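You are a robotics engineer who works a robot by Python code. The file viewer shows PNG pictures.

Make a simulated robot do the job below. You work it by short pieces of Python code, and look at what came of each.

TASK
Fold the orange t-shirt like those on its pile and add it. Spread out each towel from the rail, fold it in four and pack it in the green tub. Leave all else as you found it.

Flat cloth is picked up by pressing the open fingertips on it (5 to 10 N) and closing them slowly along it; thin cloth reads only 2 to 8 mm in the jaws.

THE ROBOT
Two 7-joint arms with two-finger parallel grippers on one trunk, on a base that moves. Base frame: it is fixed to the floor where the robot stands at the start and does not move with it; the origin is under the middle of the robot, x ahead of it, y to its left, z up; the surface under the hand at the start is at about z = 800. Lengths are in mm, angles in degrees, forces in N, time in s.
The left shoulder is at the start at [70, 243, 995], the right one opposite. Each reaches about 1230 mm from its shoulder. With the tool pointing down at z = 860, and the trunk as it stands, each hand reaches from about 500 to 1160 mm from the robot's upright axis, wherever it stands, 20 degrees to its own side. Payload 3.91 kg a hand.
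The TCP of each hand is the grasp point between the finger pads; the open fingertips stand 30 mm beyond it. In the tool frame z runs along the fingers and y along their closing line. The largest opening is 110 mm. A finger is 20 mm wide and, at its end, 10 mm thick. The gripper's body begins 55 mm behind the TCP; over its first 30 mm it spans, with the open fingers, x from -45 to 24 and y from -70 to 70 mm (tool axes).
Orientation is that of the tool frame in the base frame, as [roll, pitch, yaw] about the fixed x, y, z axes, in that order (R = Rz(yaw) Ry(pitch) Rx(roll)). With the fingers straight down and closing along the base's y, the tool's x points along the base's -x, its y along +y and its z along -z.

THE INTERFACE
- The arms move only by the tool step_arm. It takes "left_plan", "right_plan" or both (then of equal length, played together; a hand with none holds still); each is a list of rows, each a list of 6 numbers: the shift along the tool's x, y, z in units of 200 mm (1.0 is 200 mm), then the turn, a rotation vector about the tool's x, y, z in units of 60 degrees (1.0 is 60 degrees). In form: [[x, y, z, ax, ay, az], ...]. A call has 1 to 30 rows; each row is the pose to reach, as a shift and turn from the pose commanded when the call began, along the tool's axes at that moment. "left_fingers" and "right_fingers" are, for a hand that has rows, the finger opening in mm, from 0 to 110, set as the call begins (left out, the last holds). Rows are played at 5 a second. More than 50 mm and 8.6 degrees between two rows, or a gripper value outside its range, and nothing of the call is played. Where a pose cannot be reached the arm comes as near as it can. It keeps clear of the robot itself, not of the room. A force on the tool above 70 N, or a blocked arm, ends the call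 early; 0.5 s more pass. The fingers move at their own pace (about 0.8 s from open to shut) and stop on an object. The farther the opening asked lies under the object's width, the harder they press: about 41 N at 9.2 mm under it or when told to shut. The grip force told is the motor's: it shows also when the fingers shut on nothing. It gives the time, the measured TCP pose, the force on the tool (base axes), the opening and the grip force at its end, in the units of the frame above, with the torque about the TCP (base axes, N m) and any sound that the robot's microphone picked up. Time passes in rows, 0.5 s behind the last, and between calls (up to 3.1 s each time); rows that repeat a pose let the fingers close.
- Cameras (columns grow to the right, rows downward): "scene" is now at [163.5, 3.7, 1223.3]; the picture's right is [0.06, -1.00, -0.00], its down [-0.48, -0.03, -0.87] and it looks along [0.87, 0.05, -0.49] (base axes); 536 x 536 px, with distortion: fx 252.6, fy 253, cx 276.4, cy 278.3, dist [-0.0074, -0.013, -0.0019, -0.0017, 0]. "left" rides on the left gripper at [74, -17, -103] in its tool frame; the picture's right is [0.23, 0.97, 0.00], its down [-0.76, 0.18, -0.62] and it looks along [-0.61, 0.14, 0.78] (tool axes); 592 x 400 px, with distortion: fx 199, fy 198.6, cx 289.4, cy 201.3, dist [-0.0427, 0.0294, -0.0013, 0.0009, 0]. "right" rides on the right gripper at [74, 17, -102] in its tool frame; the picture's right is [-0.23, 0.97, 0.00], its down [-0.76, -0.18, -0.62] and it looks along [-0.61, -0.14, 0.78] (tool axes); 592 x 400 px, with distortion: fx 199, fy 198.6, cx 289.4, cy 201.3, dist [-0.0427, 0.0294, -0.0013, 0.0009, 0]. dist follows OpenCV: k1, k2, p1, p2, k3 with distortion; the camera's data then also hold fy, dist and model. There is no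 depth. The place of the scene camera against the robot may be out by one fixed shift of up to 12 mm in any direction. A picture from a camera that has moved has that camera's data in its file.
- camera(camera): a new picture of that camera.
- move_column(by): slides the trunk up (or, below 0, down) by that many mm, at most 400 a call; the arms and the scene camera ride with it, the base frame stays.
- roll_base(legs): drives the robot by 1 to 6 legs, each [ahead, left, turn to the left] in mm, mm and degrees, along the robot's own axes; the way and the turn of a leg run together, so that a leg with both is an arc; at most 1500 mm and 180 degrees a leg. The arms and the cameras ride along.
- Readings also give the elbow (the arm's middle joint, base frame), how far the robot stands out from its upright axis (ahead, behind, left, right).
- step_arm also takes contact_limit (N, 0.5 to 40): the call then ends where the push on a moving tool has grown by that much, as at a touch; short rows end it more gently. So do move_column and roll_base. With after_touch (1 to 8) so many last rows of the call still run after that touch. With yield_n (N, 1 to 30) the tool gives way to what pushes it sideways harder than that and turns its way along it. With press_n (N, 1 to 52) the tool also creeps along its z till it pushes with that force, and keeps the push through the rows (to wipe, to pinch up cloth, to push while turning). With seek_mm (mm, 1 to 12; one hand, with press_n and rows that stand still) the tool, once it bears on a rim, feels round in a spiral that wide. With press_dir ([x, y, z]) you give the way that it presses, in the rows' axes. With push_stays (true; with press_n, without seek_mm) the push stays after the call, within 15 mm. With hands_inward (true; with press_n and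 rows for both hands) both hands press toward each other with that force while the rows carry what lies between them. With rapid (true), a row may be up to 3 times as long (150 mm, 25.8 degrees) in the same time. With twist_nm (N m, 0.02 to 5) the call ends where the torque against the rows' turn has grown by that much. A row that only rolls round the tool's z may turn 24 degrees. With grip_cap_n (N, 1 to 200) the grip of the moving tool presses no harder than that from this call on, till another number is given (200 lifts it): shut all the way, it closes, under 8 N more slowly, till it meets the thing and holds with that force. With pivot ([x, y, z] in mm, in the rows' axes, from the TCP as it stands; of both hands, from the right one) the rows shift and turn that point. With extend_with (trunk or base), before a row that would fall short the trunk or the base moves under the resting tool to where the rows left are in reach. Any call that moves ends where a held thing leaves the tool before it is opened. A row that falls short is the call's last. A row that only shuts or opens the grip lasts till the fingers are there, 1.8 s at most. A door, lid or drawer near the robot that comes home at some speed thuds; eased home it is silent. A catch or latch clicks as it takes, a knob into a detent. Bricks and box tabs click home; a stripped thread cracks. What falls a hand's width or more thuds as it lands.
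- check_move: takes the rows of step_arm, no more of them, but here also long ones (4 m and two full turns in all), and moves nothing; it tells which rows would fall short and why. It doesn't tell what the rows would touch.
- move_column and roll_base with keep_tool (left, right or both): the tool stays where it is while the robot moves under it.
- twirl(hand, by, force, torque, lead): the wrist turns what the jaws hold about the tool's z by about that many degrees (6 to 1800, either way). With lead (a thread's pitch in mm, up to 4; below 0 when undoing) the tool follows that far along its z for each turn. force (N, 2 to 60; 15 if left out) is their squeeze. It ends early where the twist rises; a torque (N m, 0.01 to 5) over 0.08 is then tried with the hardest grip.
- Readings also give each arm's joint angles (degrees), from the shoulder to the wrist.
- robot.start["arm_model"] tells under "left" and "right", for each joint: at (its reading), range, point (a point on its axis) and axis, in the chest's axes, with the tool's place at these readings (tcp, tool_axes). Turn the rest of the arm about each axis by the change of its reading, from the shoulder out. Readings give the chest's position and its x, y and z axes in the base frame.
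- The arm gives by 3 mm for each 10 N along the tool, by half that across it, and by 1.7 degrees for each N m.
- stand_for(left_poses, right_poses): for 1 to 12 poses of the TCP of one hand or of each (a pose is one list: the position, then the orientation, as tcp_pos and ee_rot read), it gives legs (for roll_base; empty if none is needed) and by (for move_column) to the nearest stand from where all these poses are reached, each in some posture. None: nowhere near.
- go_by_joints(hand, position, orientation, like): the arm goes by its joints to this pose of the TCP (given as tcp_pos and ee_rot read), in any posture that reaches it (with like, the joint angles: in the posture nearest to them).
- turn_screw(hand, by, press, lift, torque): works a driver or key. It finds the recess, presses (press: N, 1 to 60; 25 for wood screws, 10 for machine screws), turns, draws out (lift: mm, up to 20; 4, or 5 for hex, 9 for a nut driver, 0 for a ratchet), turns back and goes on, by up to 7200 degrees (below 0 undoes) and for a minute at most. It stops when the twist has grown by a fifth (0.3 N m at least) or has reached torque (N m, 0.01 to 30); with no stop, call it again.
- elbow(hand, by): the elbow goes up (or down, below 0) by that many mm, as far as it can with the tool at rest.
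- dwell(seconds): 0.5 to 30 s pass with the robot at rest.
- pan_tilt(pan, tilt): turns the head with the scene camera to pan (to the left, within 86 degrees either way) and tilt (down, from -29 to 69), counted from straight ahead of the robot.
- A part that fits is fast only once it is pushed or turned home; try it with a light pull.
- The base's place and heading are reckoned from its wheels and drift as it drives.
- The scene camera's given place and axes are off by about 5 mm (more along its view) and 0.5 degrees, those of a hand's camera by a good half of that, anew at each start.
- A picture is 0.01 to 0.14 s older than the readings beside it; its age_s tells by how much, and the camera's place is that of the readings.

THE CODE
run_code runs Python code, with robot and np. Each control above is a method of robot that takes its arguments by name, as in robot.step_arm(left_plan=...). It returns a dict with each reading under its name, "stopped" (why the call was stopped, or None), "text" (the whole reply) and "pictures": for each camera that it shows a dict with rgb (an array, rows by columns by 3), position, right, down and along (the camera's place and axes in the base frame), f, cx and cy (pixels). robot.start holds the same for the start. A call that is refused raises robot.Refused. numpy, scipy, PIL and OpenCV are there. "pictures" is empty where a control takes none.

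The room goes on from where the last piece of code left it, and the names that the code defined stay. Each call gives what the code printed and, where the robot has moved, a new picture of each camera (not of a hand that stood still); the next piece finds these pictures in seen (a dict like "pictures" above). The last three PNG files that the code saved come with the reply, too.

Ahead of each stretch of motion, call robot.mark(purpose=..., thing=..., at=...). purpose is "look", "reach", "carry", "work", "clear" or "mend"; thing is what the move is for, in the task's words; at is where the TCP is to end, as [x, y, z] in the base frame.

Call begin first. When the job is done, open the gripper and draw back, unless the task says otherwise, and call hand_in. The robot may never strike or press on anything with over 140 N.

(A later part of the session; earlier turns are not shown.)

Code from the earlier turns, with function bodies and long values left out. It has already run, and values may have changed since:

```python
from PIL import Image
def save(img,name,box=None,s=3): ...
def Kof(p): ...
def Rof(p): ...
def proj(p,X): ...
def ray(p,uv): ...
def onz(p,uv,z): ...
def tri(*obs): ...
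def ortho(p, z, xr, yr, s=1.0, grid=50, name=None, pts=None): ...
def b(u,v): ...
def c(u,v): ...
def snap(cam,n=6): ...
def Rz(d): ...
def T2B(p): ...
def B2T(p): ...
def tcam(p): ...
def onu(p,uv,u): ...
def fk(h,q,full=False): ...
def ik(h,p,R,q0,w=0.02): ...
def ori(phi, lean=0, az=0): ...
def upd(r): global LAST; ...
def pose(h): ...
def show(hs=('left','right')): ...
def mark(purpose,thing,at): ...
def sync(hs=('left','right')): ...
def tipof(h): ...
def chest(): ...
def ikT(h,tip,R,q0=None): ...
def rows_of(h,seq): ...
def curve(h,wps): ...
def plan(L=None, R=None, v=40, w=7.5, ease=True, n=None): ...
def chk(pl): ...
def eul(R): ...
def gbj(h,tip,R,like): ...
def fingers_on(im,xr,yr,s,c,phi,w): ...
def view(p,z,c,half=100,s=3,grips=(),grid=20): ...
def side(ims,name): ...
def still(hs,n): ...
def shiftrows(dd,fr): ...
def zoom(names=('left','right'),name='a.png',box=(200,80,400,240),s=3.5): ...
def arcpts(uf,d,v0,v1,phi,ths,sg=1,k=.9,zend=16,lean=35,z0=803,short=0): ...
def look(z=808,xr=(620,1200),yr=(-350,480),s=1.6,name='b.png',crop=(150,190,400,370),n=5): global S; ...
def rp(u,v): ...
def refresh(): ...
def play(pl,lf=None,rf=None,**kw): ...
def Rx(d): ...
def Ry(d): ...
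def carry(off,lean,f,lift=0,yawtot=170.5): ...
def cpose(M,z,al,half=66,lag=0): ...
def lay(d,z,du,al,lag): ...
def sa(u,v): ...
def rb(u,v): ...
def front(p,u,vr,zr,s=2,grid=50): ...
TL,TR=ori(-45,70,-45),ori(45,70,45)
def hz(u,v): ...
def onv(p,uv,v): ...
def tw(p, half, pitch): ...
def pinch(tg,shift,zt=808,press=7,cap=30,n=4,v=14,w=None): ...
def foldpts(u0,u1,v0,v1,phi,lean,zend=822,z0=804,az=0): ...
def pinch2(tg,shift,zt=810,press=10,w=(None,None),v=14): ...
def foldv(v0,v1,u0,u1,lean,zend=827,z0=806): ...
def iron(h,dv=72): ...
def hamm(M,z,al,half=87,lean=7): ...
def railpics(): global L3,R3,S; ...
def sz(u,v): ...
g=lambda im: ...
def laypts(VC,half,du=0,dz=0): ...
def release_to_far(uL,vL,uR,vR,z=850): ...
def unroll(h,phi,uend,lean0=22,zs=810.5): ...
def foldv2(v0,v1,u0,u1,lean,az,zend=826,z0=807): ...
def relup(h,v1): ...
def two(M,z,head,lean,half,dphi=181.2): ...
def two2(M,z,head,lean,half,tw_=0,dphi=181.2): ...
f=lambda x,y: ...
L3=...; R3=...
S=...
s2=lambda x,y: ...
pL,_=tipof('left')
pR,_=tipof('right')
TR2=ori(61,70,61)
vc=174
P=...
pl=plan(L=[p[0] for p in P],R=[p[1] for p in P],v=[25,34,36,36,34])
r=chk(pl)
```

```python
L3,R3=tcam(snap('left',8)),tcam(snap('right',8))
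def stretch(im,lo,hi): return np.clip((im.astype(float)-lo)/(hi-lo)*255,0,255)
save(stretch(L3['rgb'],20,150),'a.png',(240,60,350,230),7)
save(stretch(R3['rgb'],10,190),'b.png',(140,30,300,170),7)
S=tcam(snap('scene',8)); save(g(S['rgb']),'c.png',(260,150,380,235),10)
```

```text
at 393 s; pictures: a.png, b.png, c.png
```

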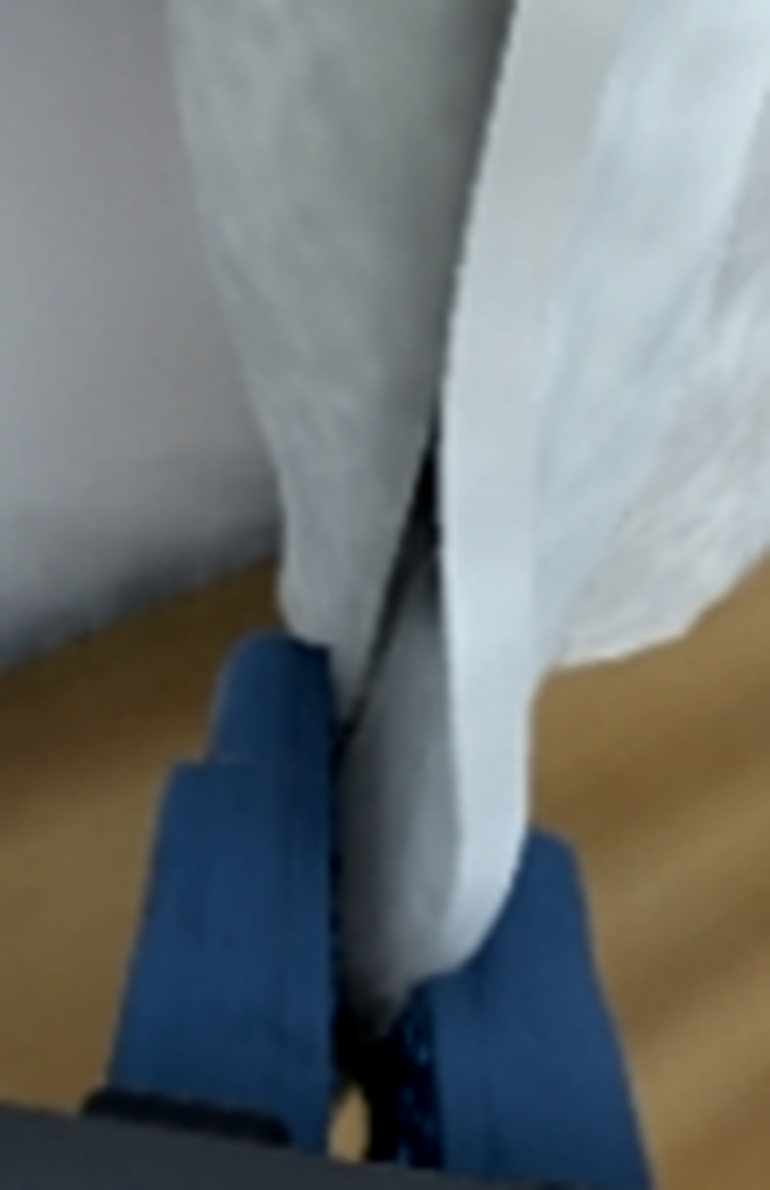

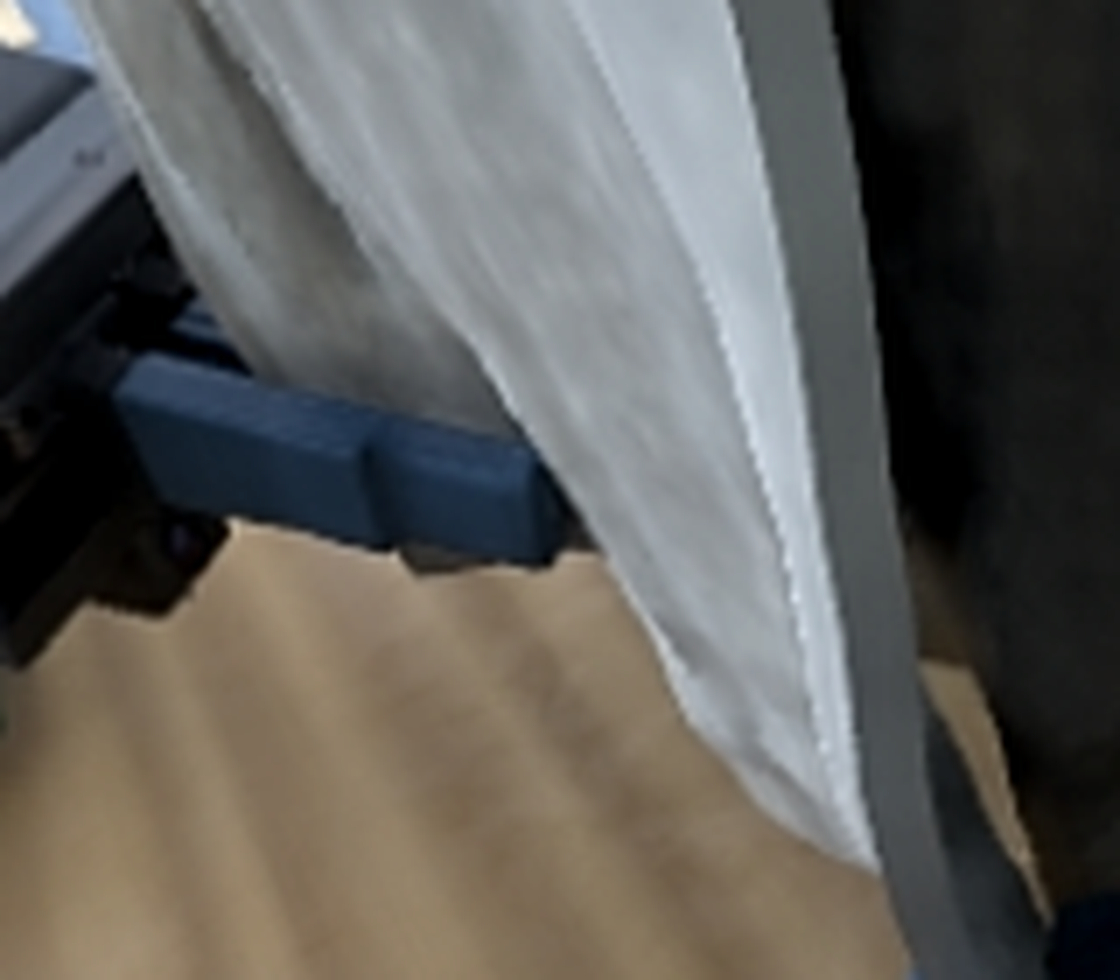

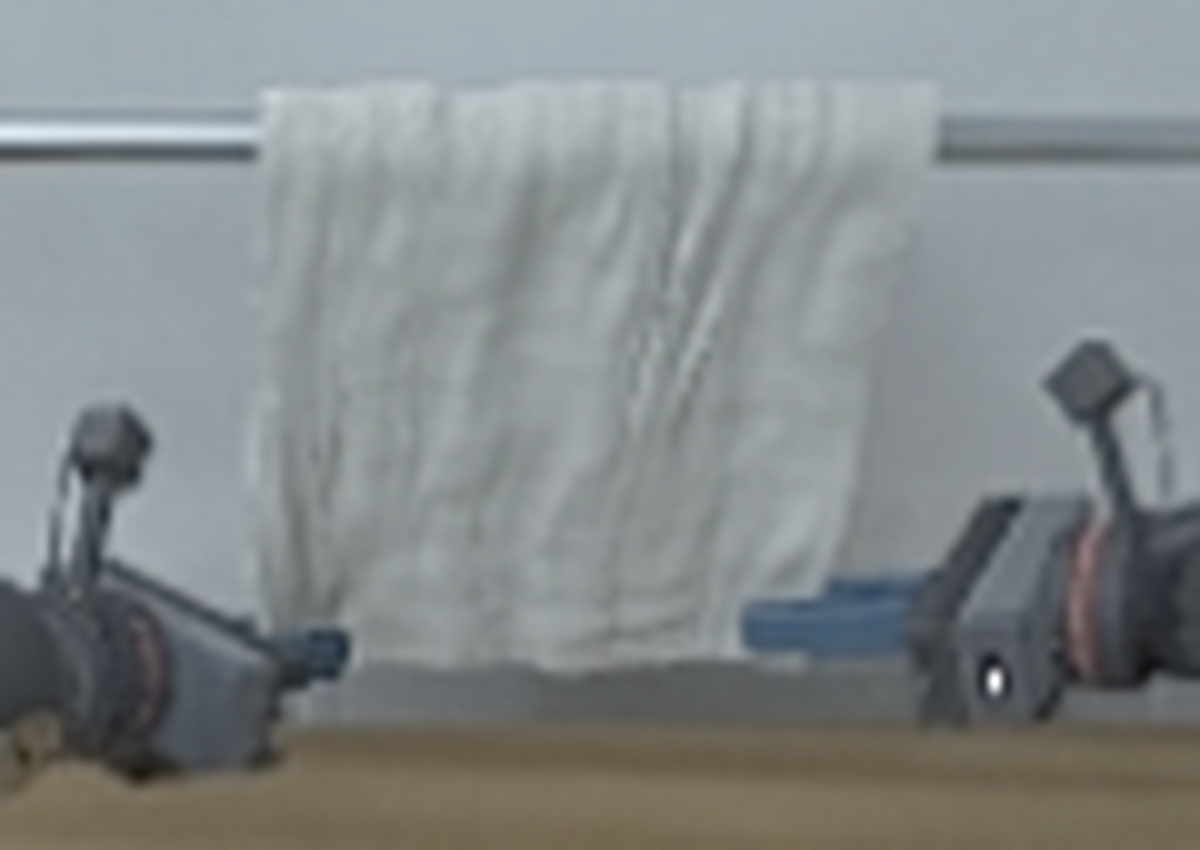

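```python
mark('mend','white towel',(1212,269,919))
play(shiftrows({'left':np.array([-14,7,2.])},[0,.5,1]),lf=15); show(('left',))
L3=tcam(snap('left',5)); save(stretch(L3['rgb'],20,150),'a.png',(220,60,360,230),6)
```

```text
t 395.4 stopped: None
left tip [1211.9  271.5  920.1] z [ 0.66 -0.67 -0.34] x [ 0.24 -0.24  0.94] F [ 0.   0.3 -0.2] w 14.7 g 0.2 q [76, 20, -102, 63, -98, -2, 3] el [ 703.  726. 1190.]
at 396 s; pictures: scene, left, a.png
```

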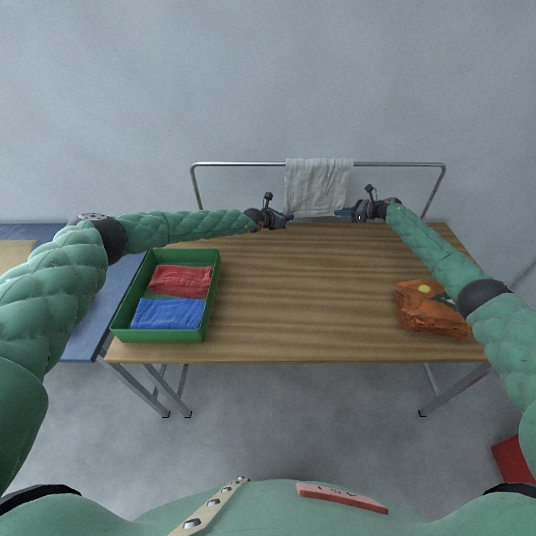

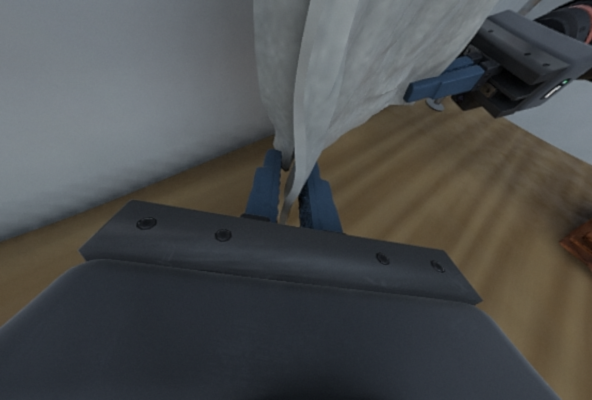

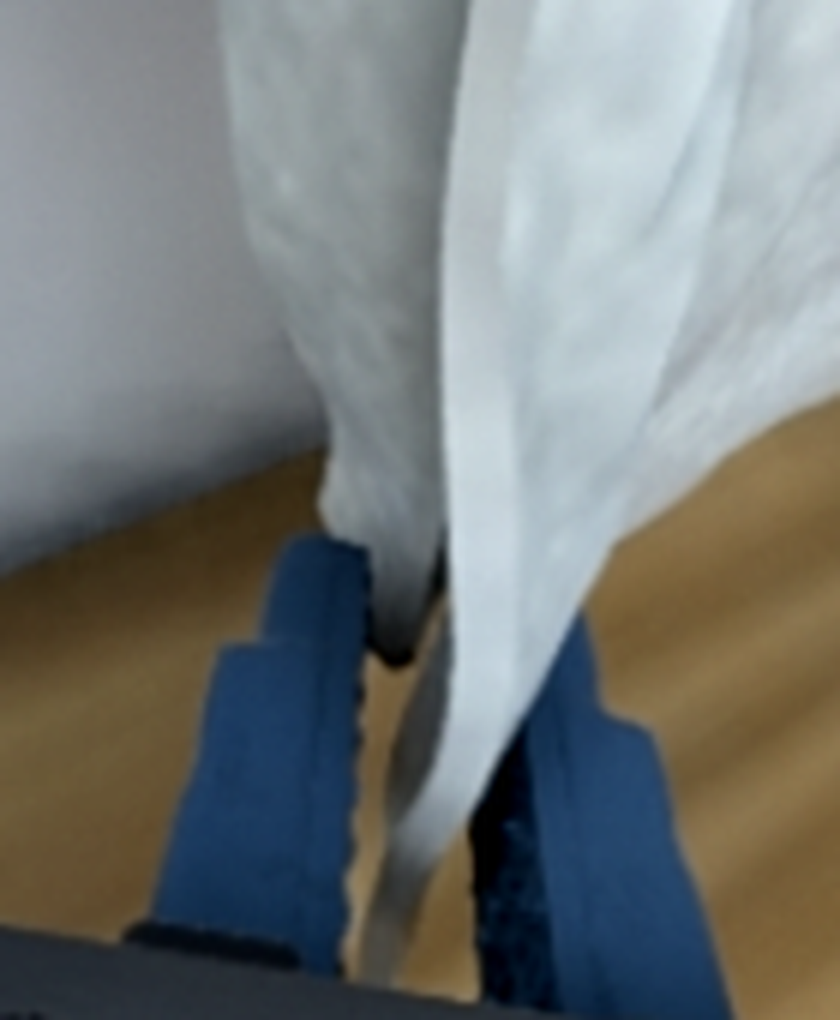

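```python
mark('mend','white towel',(1214,290,919))
play(shiftrows({'left':np.array([2,19,-1.])},[.35,.75,1]),lf=22); show(('left',))
L3=tcam(snap('left',5)); save(stretch(L3['rgb'],20,150),'a.png',(220,60,360,230),6)
```

```text
t 397.3 stopped: None
left tip [1212.9  289.4  918.4] z [ 0.66 -0.67 -0.34] x [ 0.24 -0.24  0.94] F [-0.   0.5 -0.1] w 21.7 g 0.1 q [79, 21, -109, 63, -98, -5, 9] el [ 707.  731. 1213.]
at 399 s; pictures: scene, left, a.png
```

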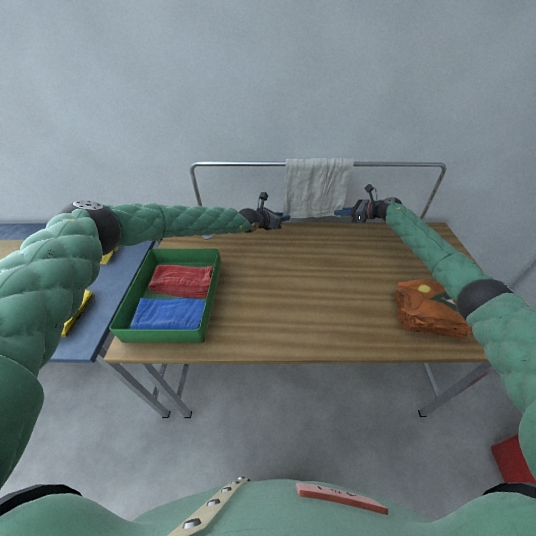

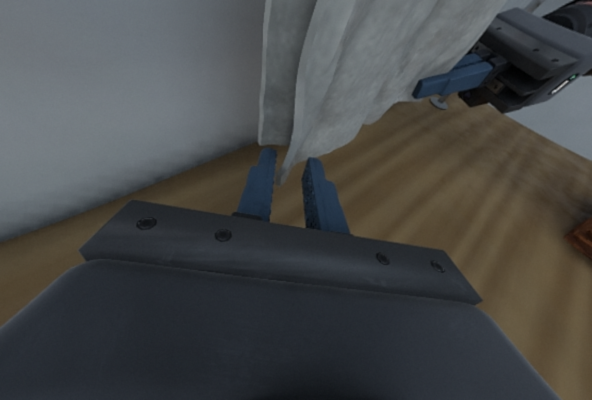

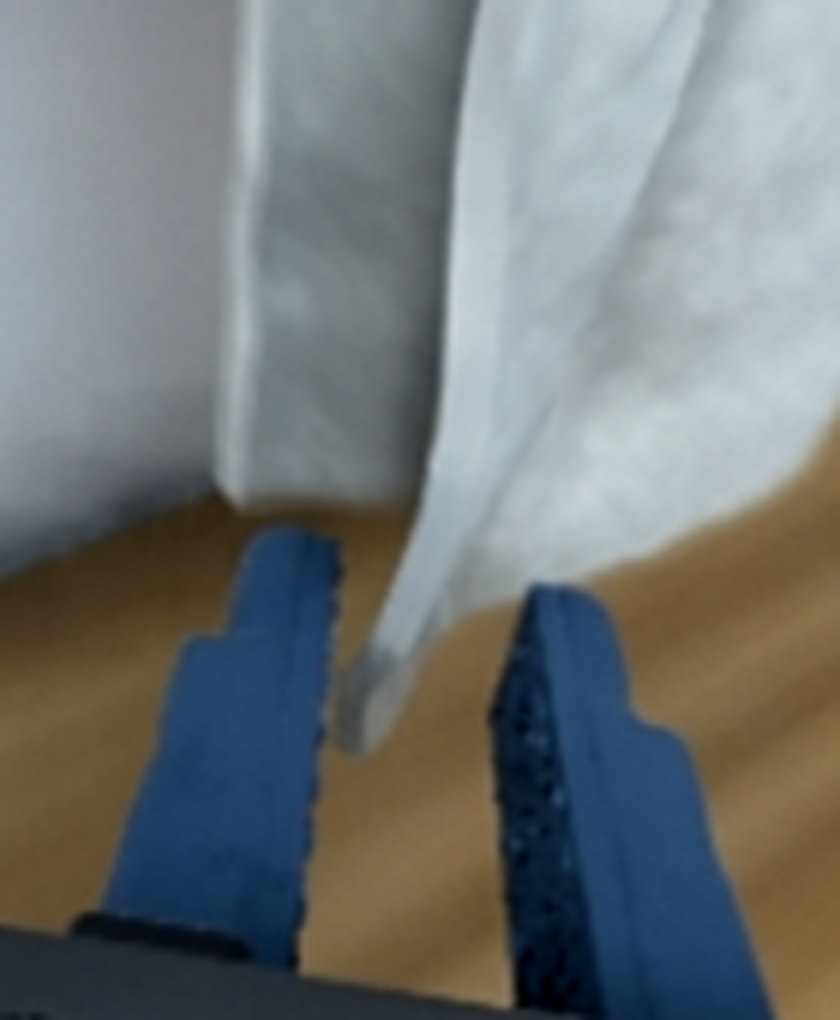

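```python
print(onz(L3,(278,185),903))
mark('mend','white towel',(1218,271,918))
play({'left':[(np.array(p,float),TL) for p in [(1216,283,918),(1218,275,918),(1218,271,918)]]}); show(('left',))
L3=tcam(snap('left',5)); save(stretch(L3['rgb'],20,150),'b.png',(220,60,360,230),5)
play(still(('left',),3),lf=0,grip_cap_n=30); show()
L3=tcam(snap('left',5)); save(stretch(L3['rgb'],20,150),'a.png',(220,60,360,230),5)
```

```text
[[1214.6671697  294.7261713  903.       ]]
t 400.2 stopped: None
left tip [1216.3  271.2  916.9] z [ 0.66 -0.67 -0.35] x [ 0.25 -0.24  0.94] F [-0.4  0.8 -0.2] w 21.7 g 0.1 q [78, 19, -108, 62, -98, -4, 8] el [ 709.  716. 1207.]
t 402.1 stopped: None
left tip [1216.3  271.2  918. ] z [ 0.65 -0.67 -0.35] x [ 0.25 -0.25  0.94] F [ 0.   0.7 -0.4] w 2.9 g 25.2 q [79, 19, -109, 62, -98, -5, 10] el [ 711.  714. 1213.]
right tip [1221.    82.5  930.4] z [ 0.46  0.82 -0.34] x [0.17 0.3  0.94] F [-0.5 -0.4  0.2] w 3.2 g 26.0 q [56, 28, -48, 48, -59, 53, -79] el [ 613. -146. 1071.]
at 402 s; pictures: scene, left, b.png, a.png
```

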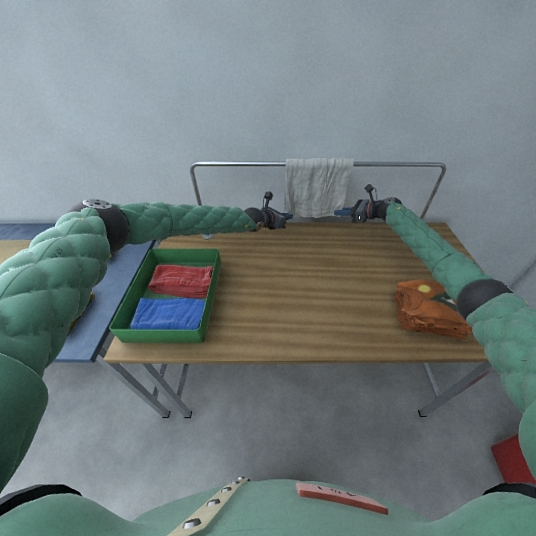

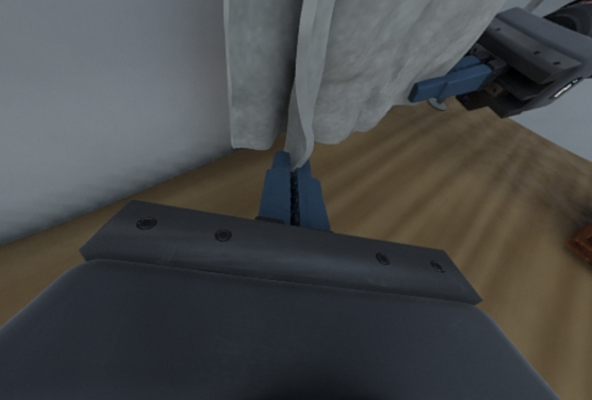

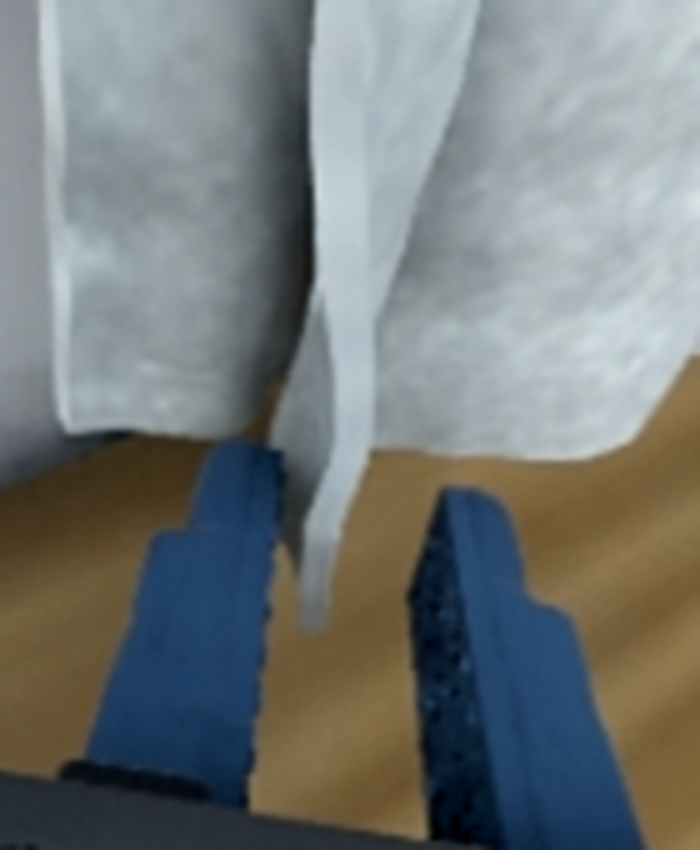

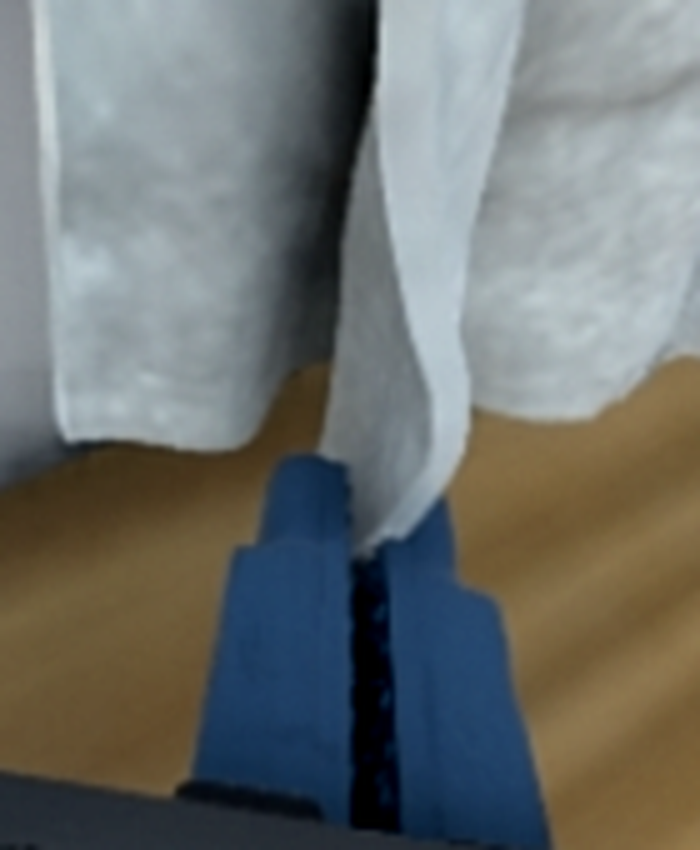

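```python
vc=177
P=[tw((1150,vc,938),95,8),tw((1060,vc+4,1010),98,25),tw((995,vc+10,1130),101,55),tw((965,vc+20,1300),103,80),tw((950,vc+33,1485),104,85)]
pl=plan(L=[p[0] for p in P],R=[p[1] for p in P],v=[25,34,36,36,34])
r=chk(pl)
if 'every row' in r['text']:
    mark('carry','white towel',(950,314,1485))
    play(pl); show()
    S=tcam(snap('scene',4))
    im=front(S,945,(40,380),(980,1520),2,50); Image.fromarray(im).save('a.png')
```

```text
rows 23 every row is in reach
t 408.0 stopped: None
left tip [ 948.2  313.5 1485. ] z [-0.28 -0.66 -0.69] x [ 0.96 -0.24 -0.16] F [ 0.3  0.6 -0.9] w 2.9 g 25.7 q [100, 27, -69, 76, -49, 90, 51] el [ 687.  789. 1419.]
right tip [ 949.5  107.2 1485.9] z [-0.28  0.67 -0.69] x [ 0.96  0.24 -0.15] F [-0.6 -0.5 -0.2] w 3.1 g 24.9 q [100, 42, -68, 75, -44, 102, 40] el [ 608. -248. 1407.]
at 410 s; pictures: scene, right, left, a.png
```

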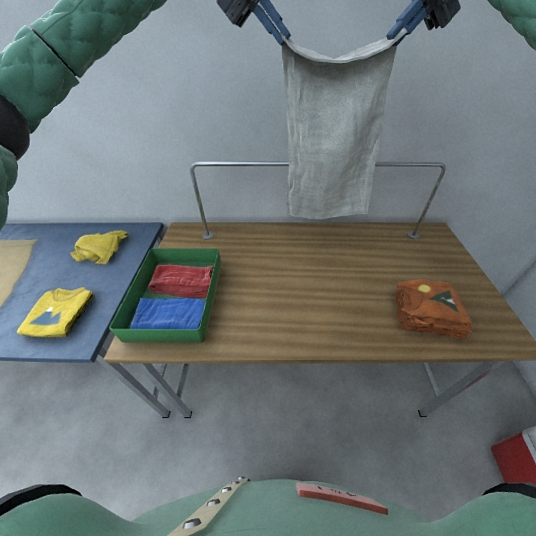

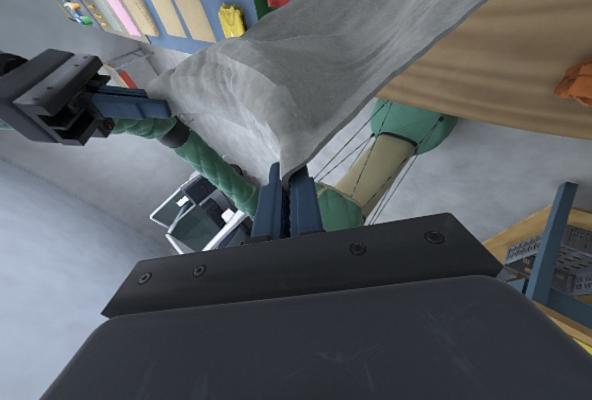

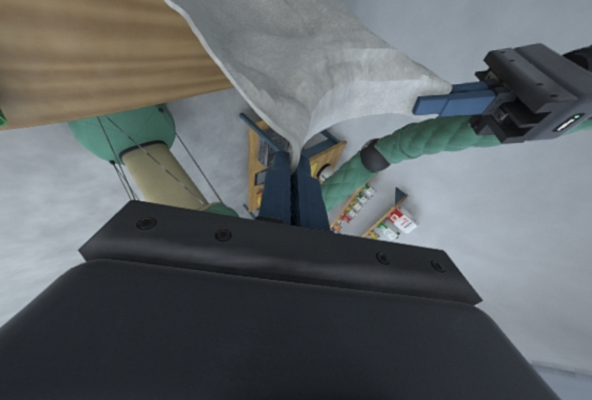

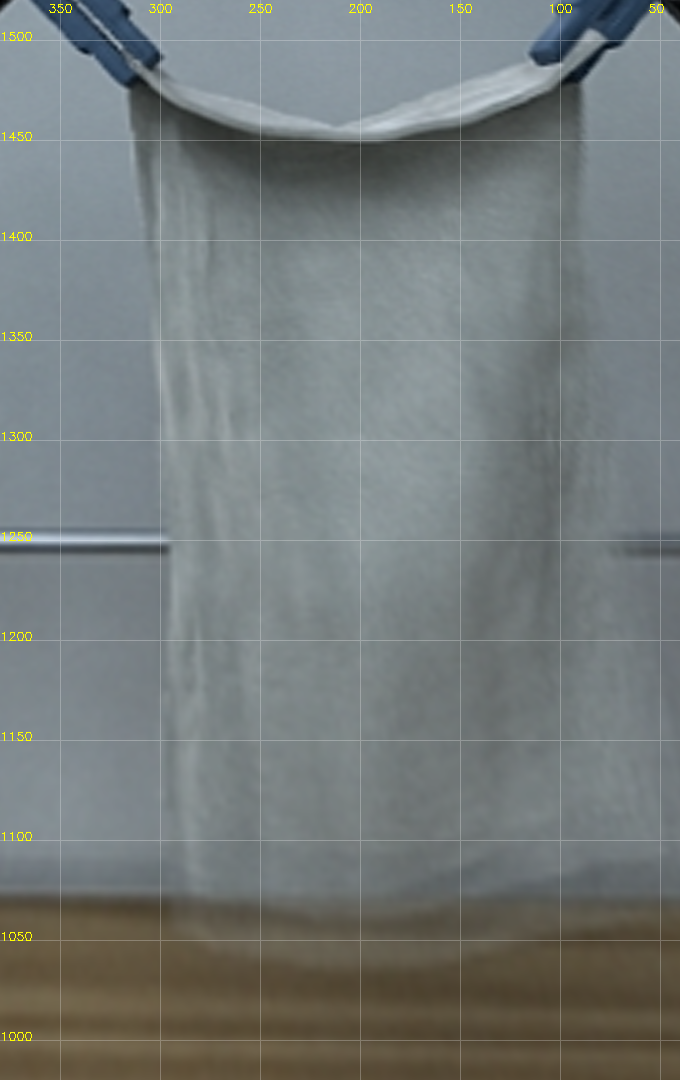

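```python
VC=238; du=8
P=[tw((1030,VC-16,1415),106,88),tw((1122,VC-3,1320),107,90)]+laypts(VC,109,du)[2:]
A=P[:3]; B=P[3:]
mark('carry','white towel',(1143,VC+108,1262))
play(plan(L=[p[0] for p in A],R=[p[1] for p in A],v=[24,24,15])); show()
mark('work','white towel',(685,VC+109,823))
pl=plan(L=[p[0] for p in B],R=[p[1] for p in B],v=[24,34,32,22,12,9])
if 'every row' in chk(pl)['text']:
    play(pl); show()
    look(crop=(205,210,380,375),xr=(600,1220),yr=(0,560),s=1.8)
```

```text
t 414.4 stopped: None
left tip [1140.4  346.7 1262. ] z [-0.34 -0.67 -0.66] x [ 0.94 -0.24 -0.24] F [ 0.3  0.3 -0.7] w 2.9 g 24.8 q [91, 14, -73, 38, -54, 99, 25] el [ 733.  664. 1337.]
right tip [1142.2  129.3 1262.6] z [-0.35  0.66 -0.66] x [ 0.94  0.24 -0.25] F [-0.6 -0.2 -0.5] w 3.1 g 25.6 q [91, 22, -74, 34, -54, 108, 16] el [ 709.  -78. 1343.]
rows 26 every row is in reach
t 421.3 stopped: None
left tip [683.4 345.3 822.7] z [-0.34 -0.67 -0.66] x [ 0.94 -0.24 -0.24] F [ 0.4  0.4 -0.5] w 2.9 g 25.6 q [56, 45, -87, 110, -75, 52, 39] el [ 539.  931. 1091.]
right tip [685.4 128.6 823.3] z [-0.35  0.66 -0.66] x [ 0.94  0.24 -0.25] F [-0.4 -0.2 -0.2] w 3.1 g 25.4 q [53, 60, -83, 109, -65, 60, 21] el [ 432. -362. 1144.]
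at 421 s; pictures: scene, right, left, a.png, b.png
```

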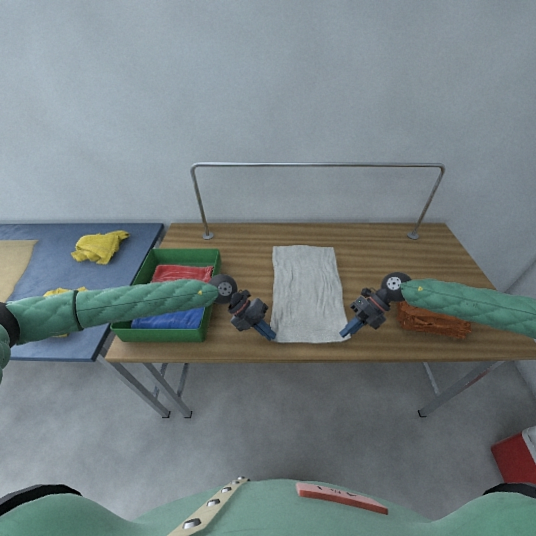

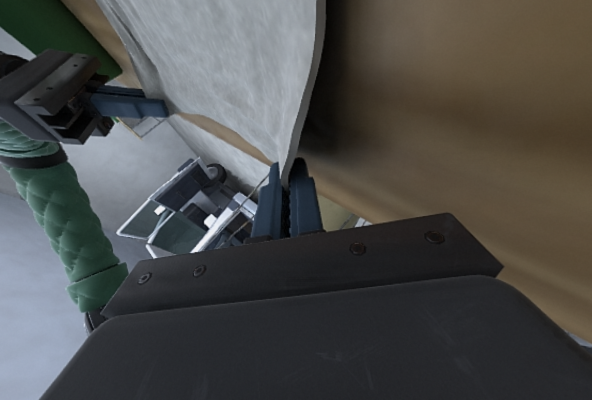

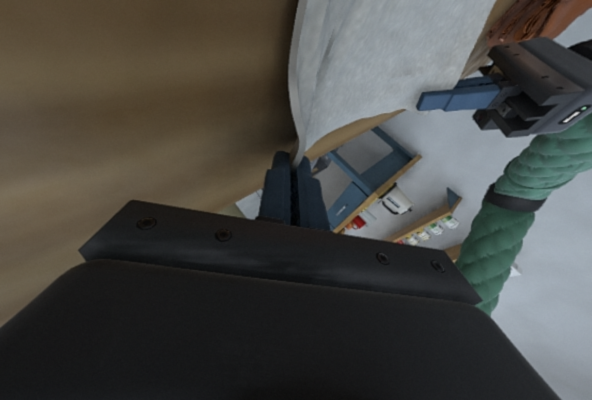

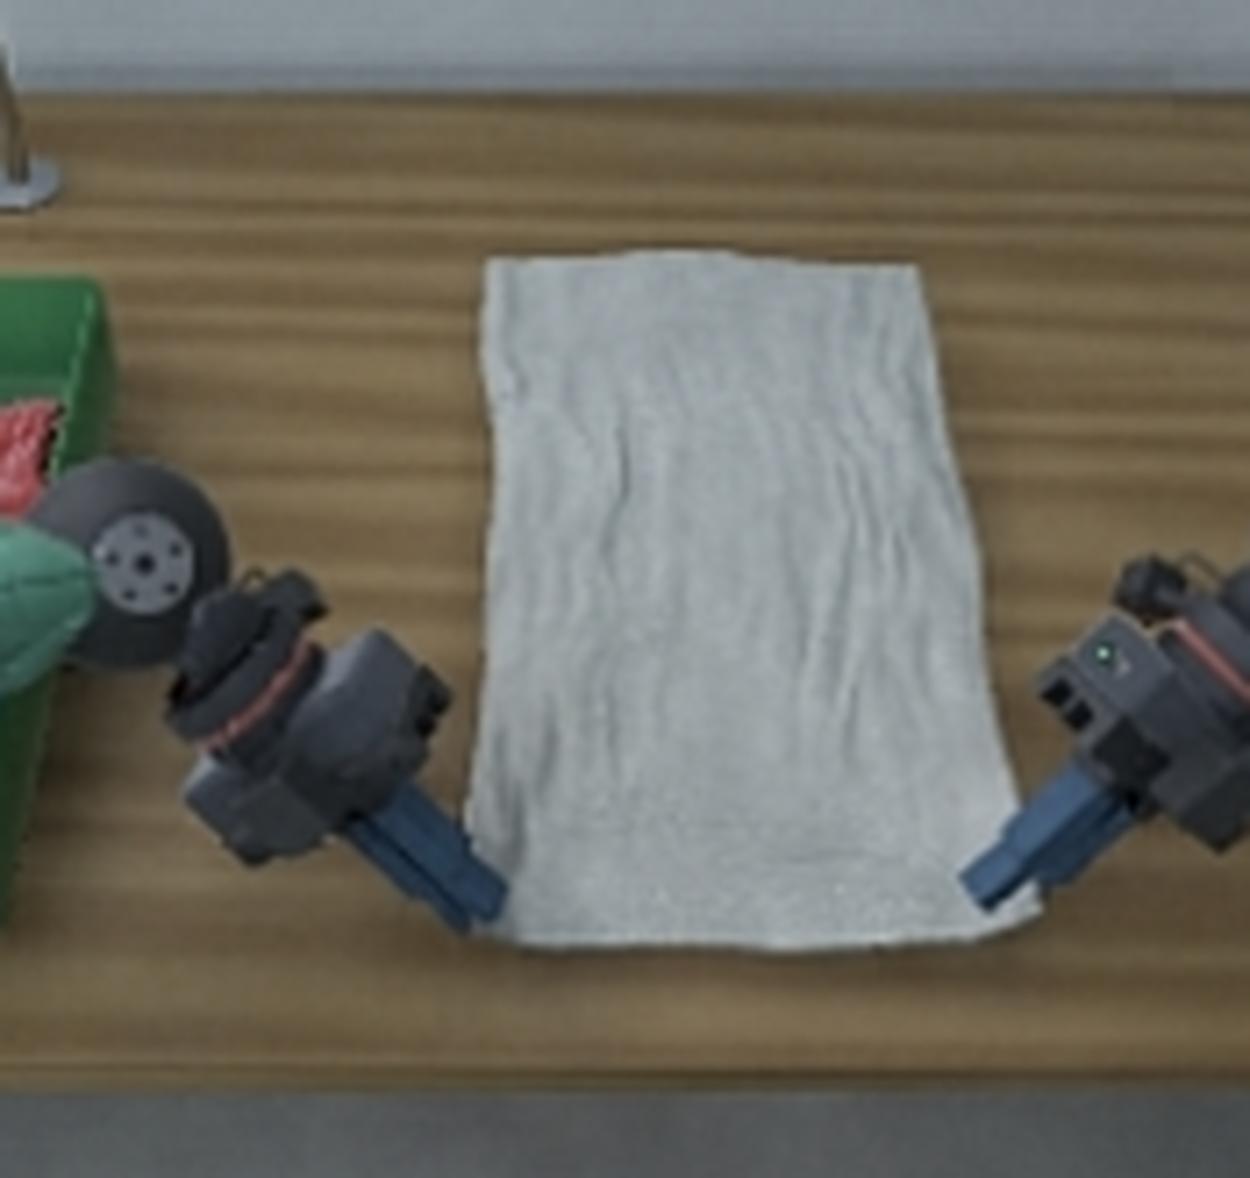

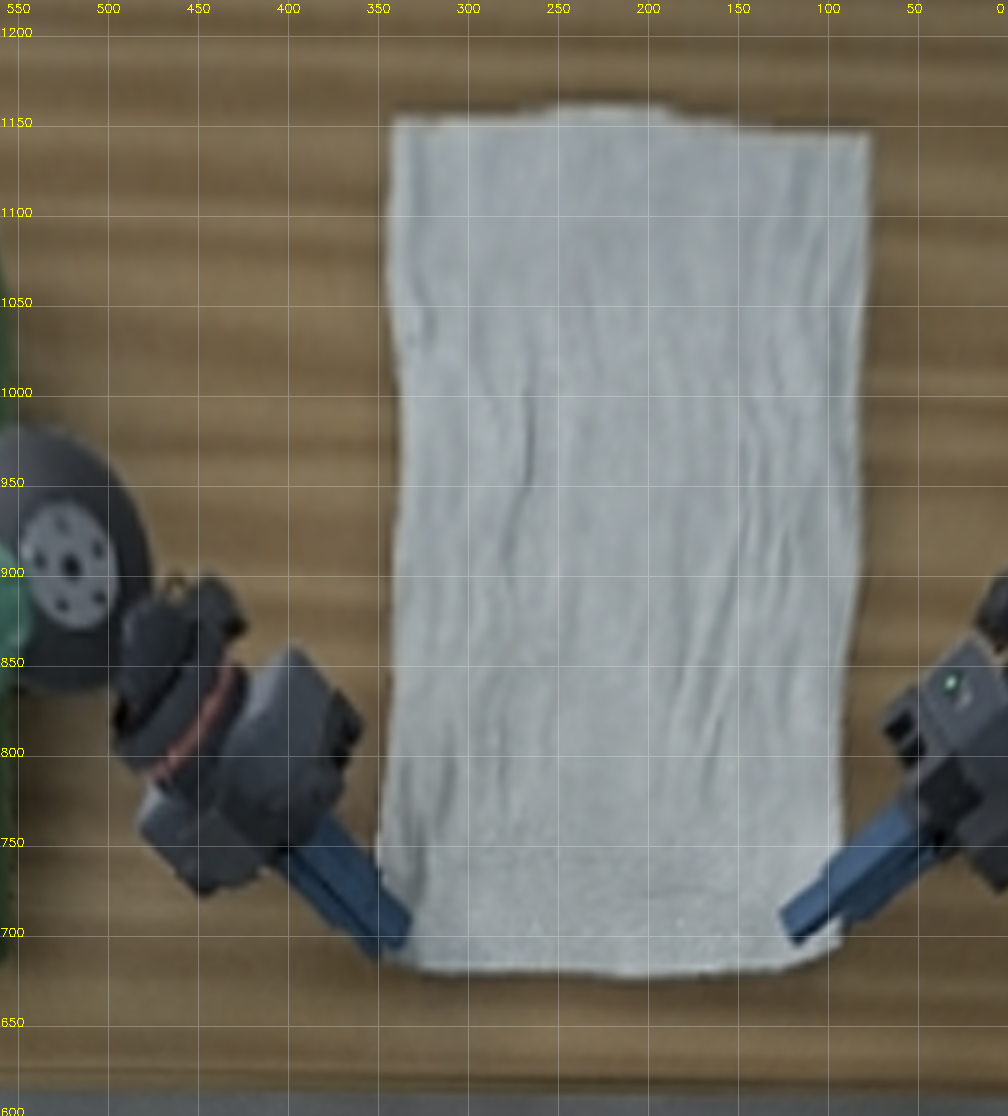

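```python
pl=release_to_far(1127,328,1112,95)
if 'every row' in chk(pl)['text']:
    mark('clear','white towel',(697,393,845))
    play({h:s[:6] for h,s in pl.items()},lf=26,rf=26,grip_cap_n=200)
    mark('reach','white towel',(1127,328,850))
    play({h:s[6:] for h,s in pl.items()},lf=42,rf=42); sync(); show()
    look(crop=None,xr=(600,1220),yr=(0,560),s=1.6)
    L3,R3=tcam(snap('left',4)),tcam(snap('right',4))
    side([view(L3,804,(1135,322),70,4.5,[((1127,328),270,42)]),view(R3,804,(1120,100),70,4.5,[((1112,95),90,42)])],'c.png')
```

```text
rows 21 every row is in reach
t 426.9 stopped: None
left tip [1124.9  327.9  849.7] z [-0.  0. -1.] x [ 0.01 -1.   -0.  ] F [-0.1  0.5 -0.1] w 41.9 g 0.0 q [77, 10, -94, 50, -96, 77, -48] el [ 725.  626. 1198.]
right tip [1112.1   94.5  850.3] z [-0. -0. -1.] x [ 0.01  1.   -0.  ] F [-0.4 -0.4 -0.1] w 42.1 g 0.0 q [74, 28, -88, 61, -100, 78, -57] el [ 668. -137. 1189.]
at 427 s; pictures: scene, right, left, b.png, c.png
```

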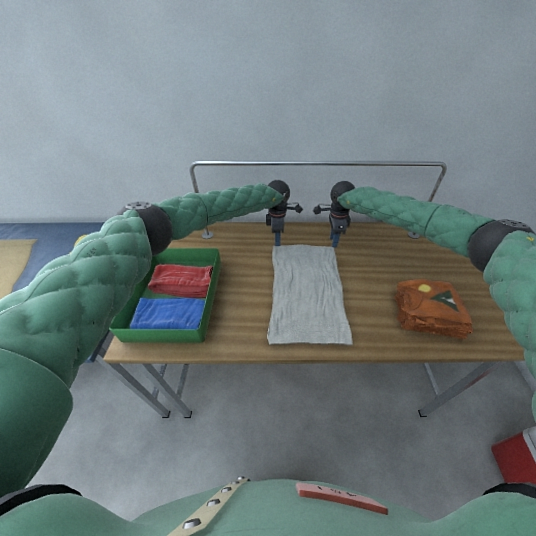

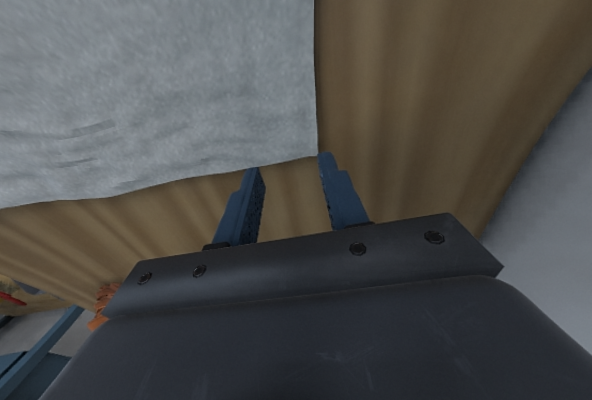

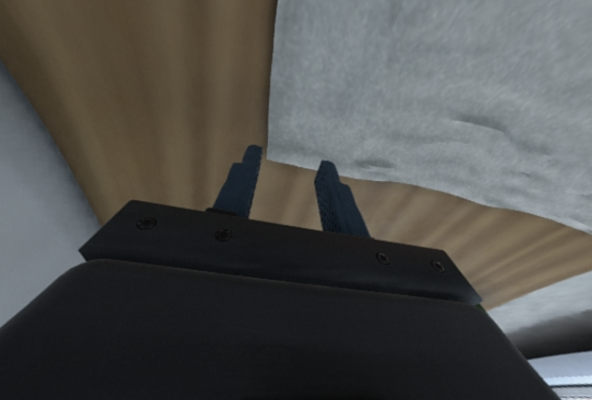

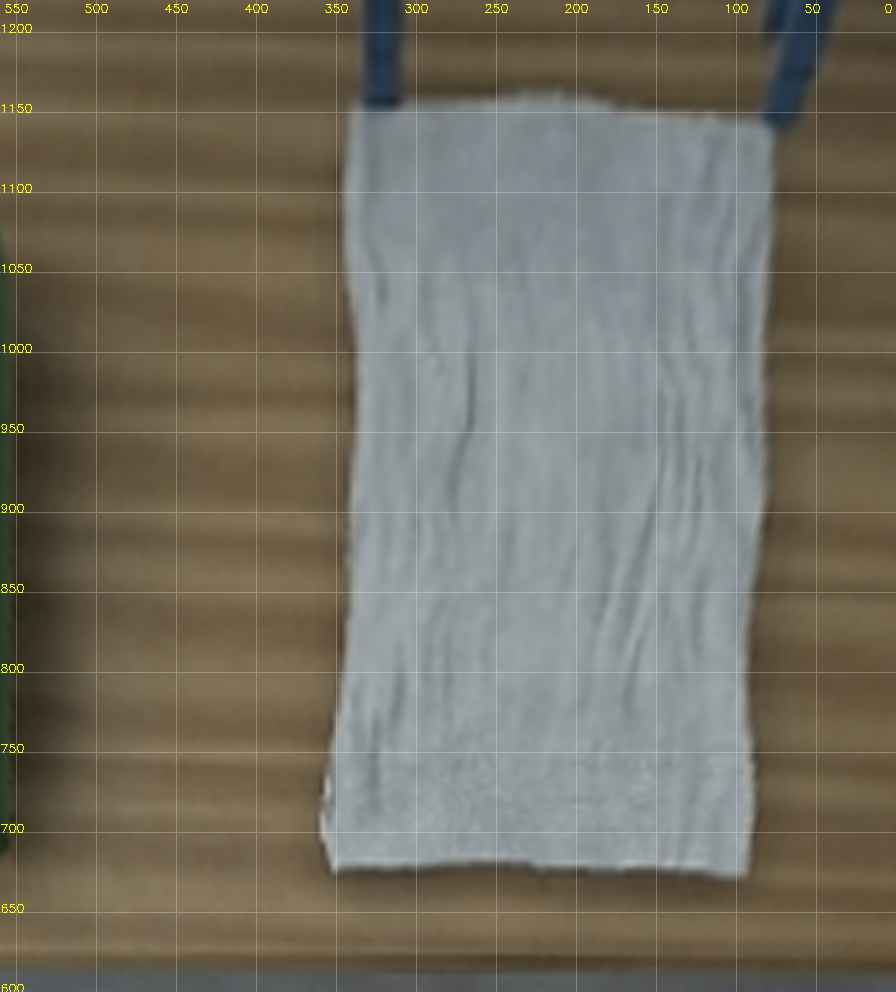

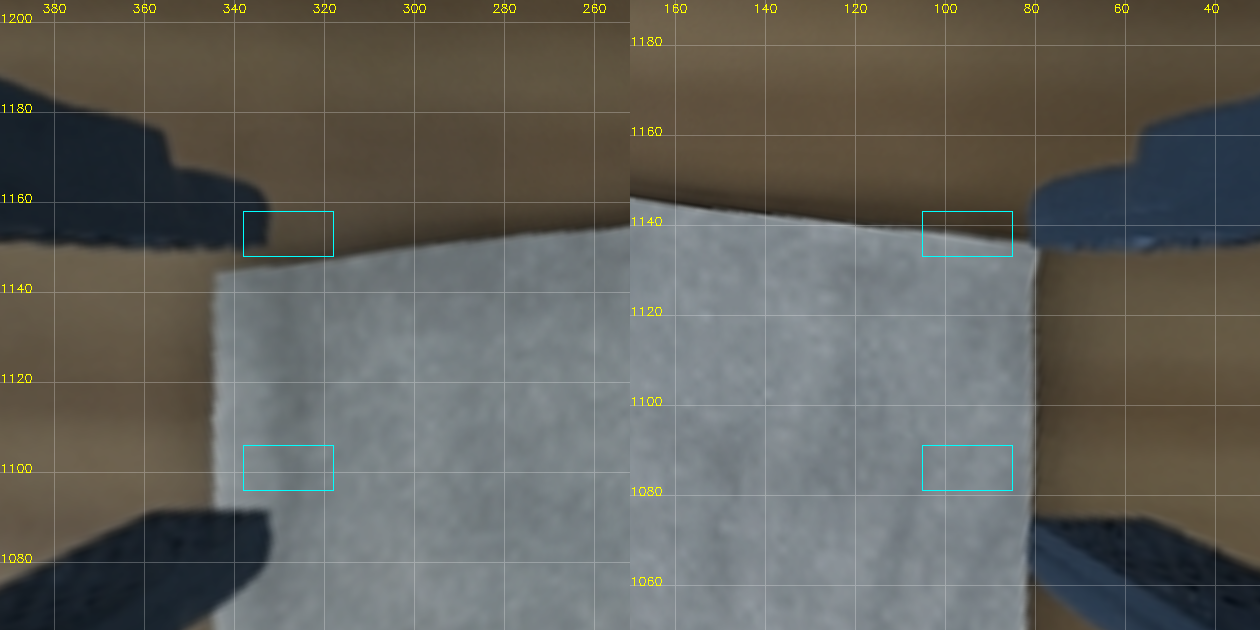

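```python
mark('reach','white towel',(1120,329,804))
pinch2({'left':(1120,329,ori(270)),'right':(1111,96,ori(90))},{'left':(-14,0,0),'right':(-14,0,0)},zt=810,press=10,w=(None,None))
zoom(name='a.png')
look(crop=None,xr=(600,1220),yr=(0,560),s=1.6)
```

```text
t 429.2 stopped: None
left tip [1121.2  328.5  803.6] z [ 0.  0. -1.] x [-0. -1. -0.] F [1.2 1.  7.4] w 41.8 g 0.1 q [74, 8, -95, 46, -97, 74, -50] el [ 719.  610. 1173.]
right tip [1111.    95.5  802. ] z [ 0. -0. -1.] x [-0.  1. -0.] F [ 0.4 -2.2  7.8] w 42.1 g 0.0 q [72, 26, -89, 57, -101, 75, -59] el [ 669. -120. 1165.]
t 431.2 stopped: None
left tip [1111.   328.4  803.4] z [ 0. -0. -1.] x [ 0. -1.  0.] F [ 0.3 -0.2 10.3] w 14.4 g 1.5 q [74, 9, -95, 49, -97, 74, -48] el [ 718.  623. 1172.]
right tip [1101.1   96.2  801.9] z [-0.    0.01 -1.  ] x [-0.01  1.    0.01] F [0.6 0.2 9.8] w 15.6 g 0.4 q [72, 28, -89, 59, -101, 75, -58] el [ 664. -130. 1164.]
t 432.8 stopped: None
left tip [1108.2  328.2  803.7] z [ 0.01 -0.01 -1.  ] x [ 0.   -1.    0.01] F [2.4 1.  7.2] w 4.6 g 25.2 q [75, 10, -95, 51, -98, 74, -47] el [ 718.  629. 1173.]
right tip [1097.8   96.2  802.1] z [ 0.01  0.01 -1.  ] x [-0.    1.    0.01] F [ 1.7 -0.2  6.7] w 4.3 g 25.4 q [72, 28, -89, 61, -101, 75, -57] el [ 662. -137. 1165.]
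at 433 s; pictures: scene, right, left, a.png, b.png
```

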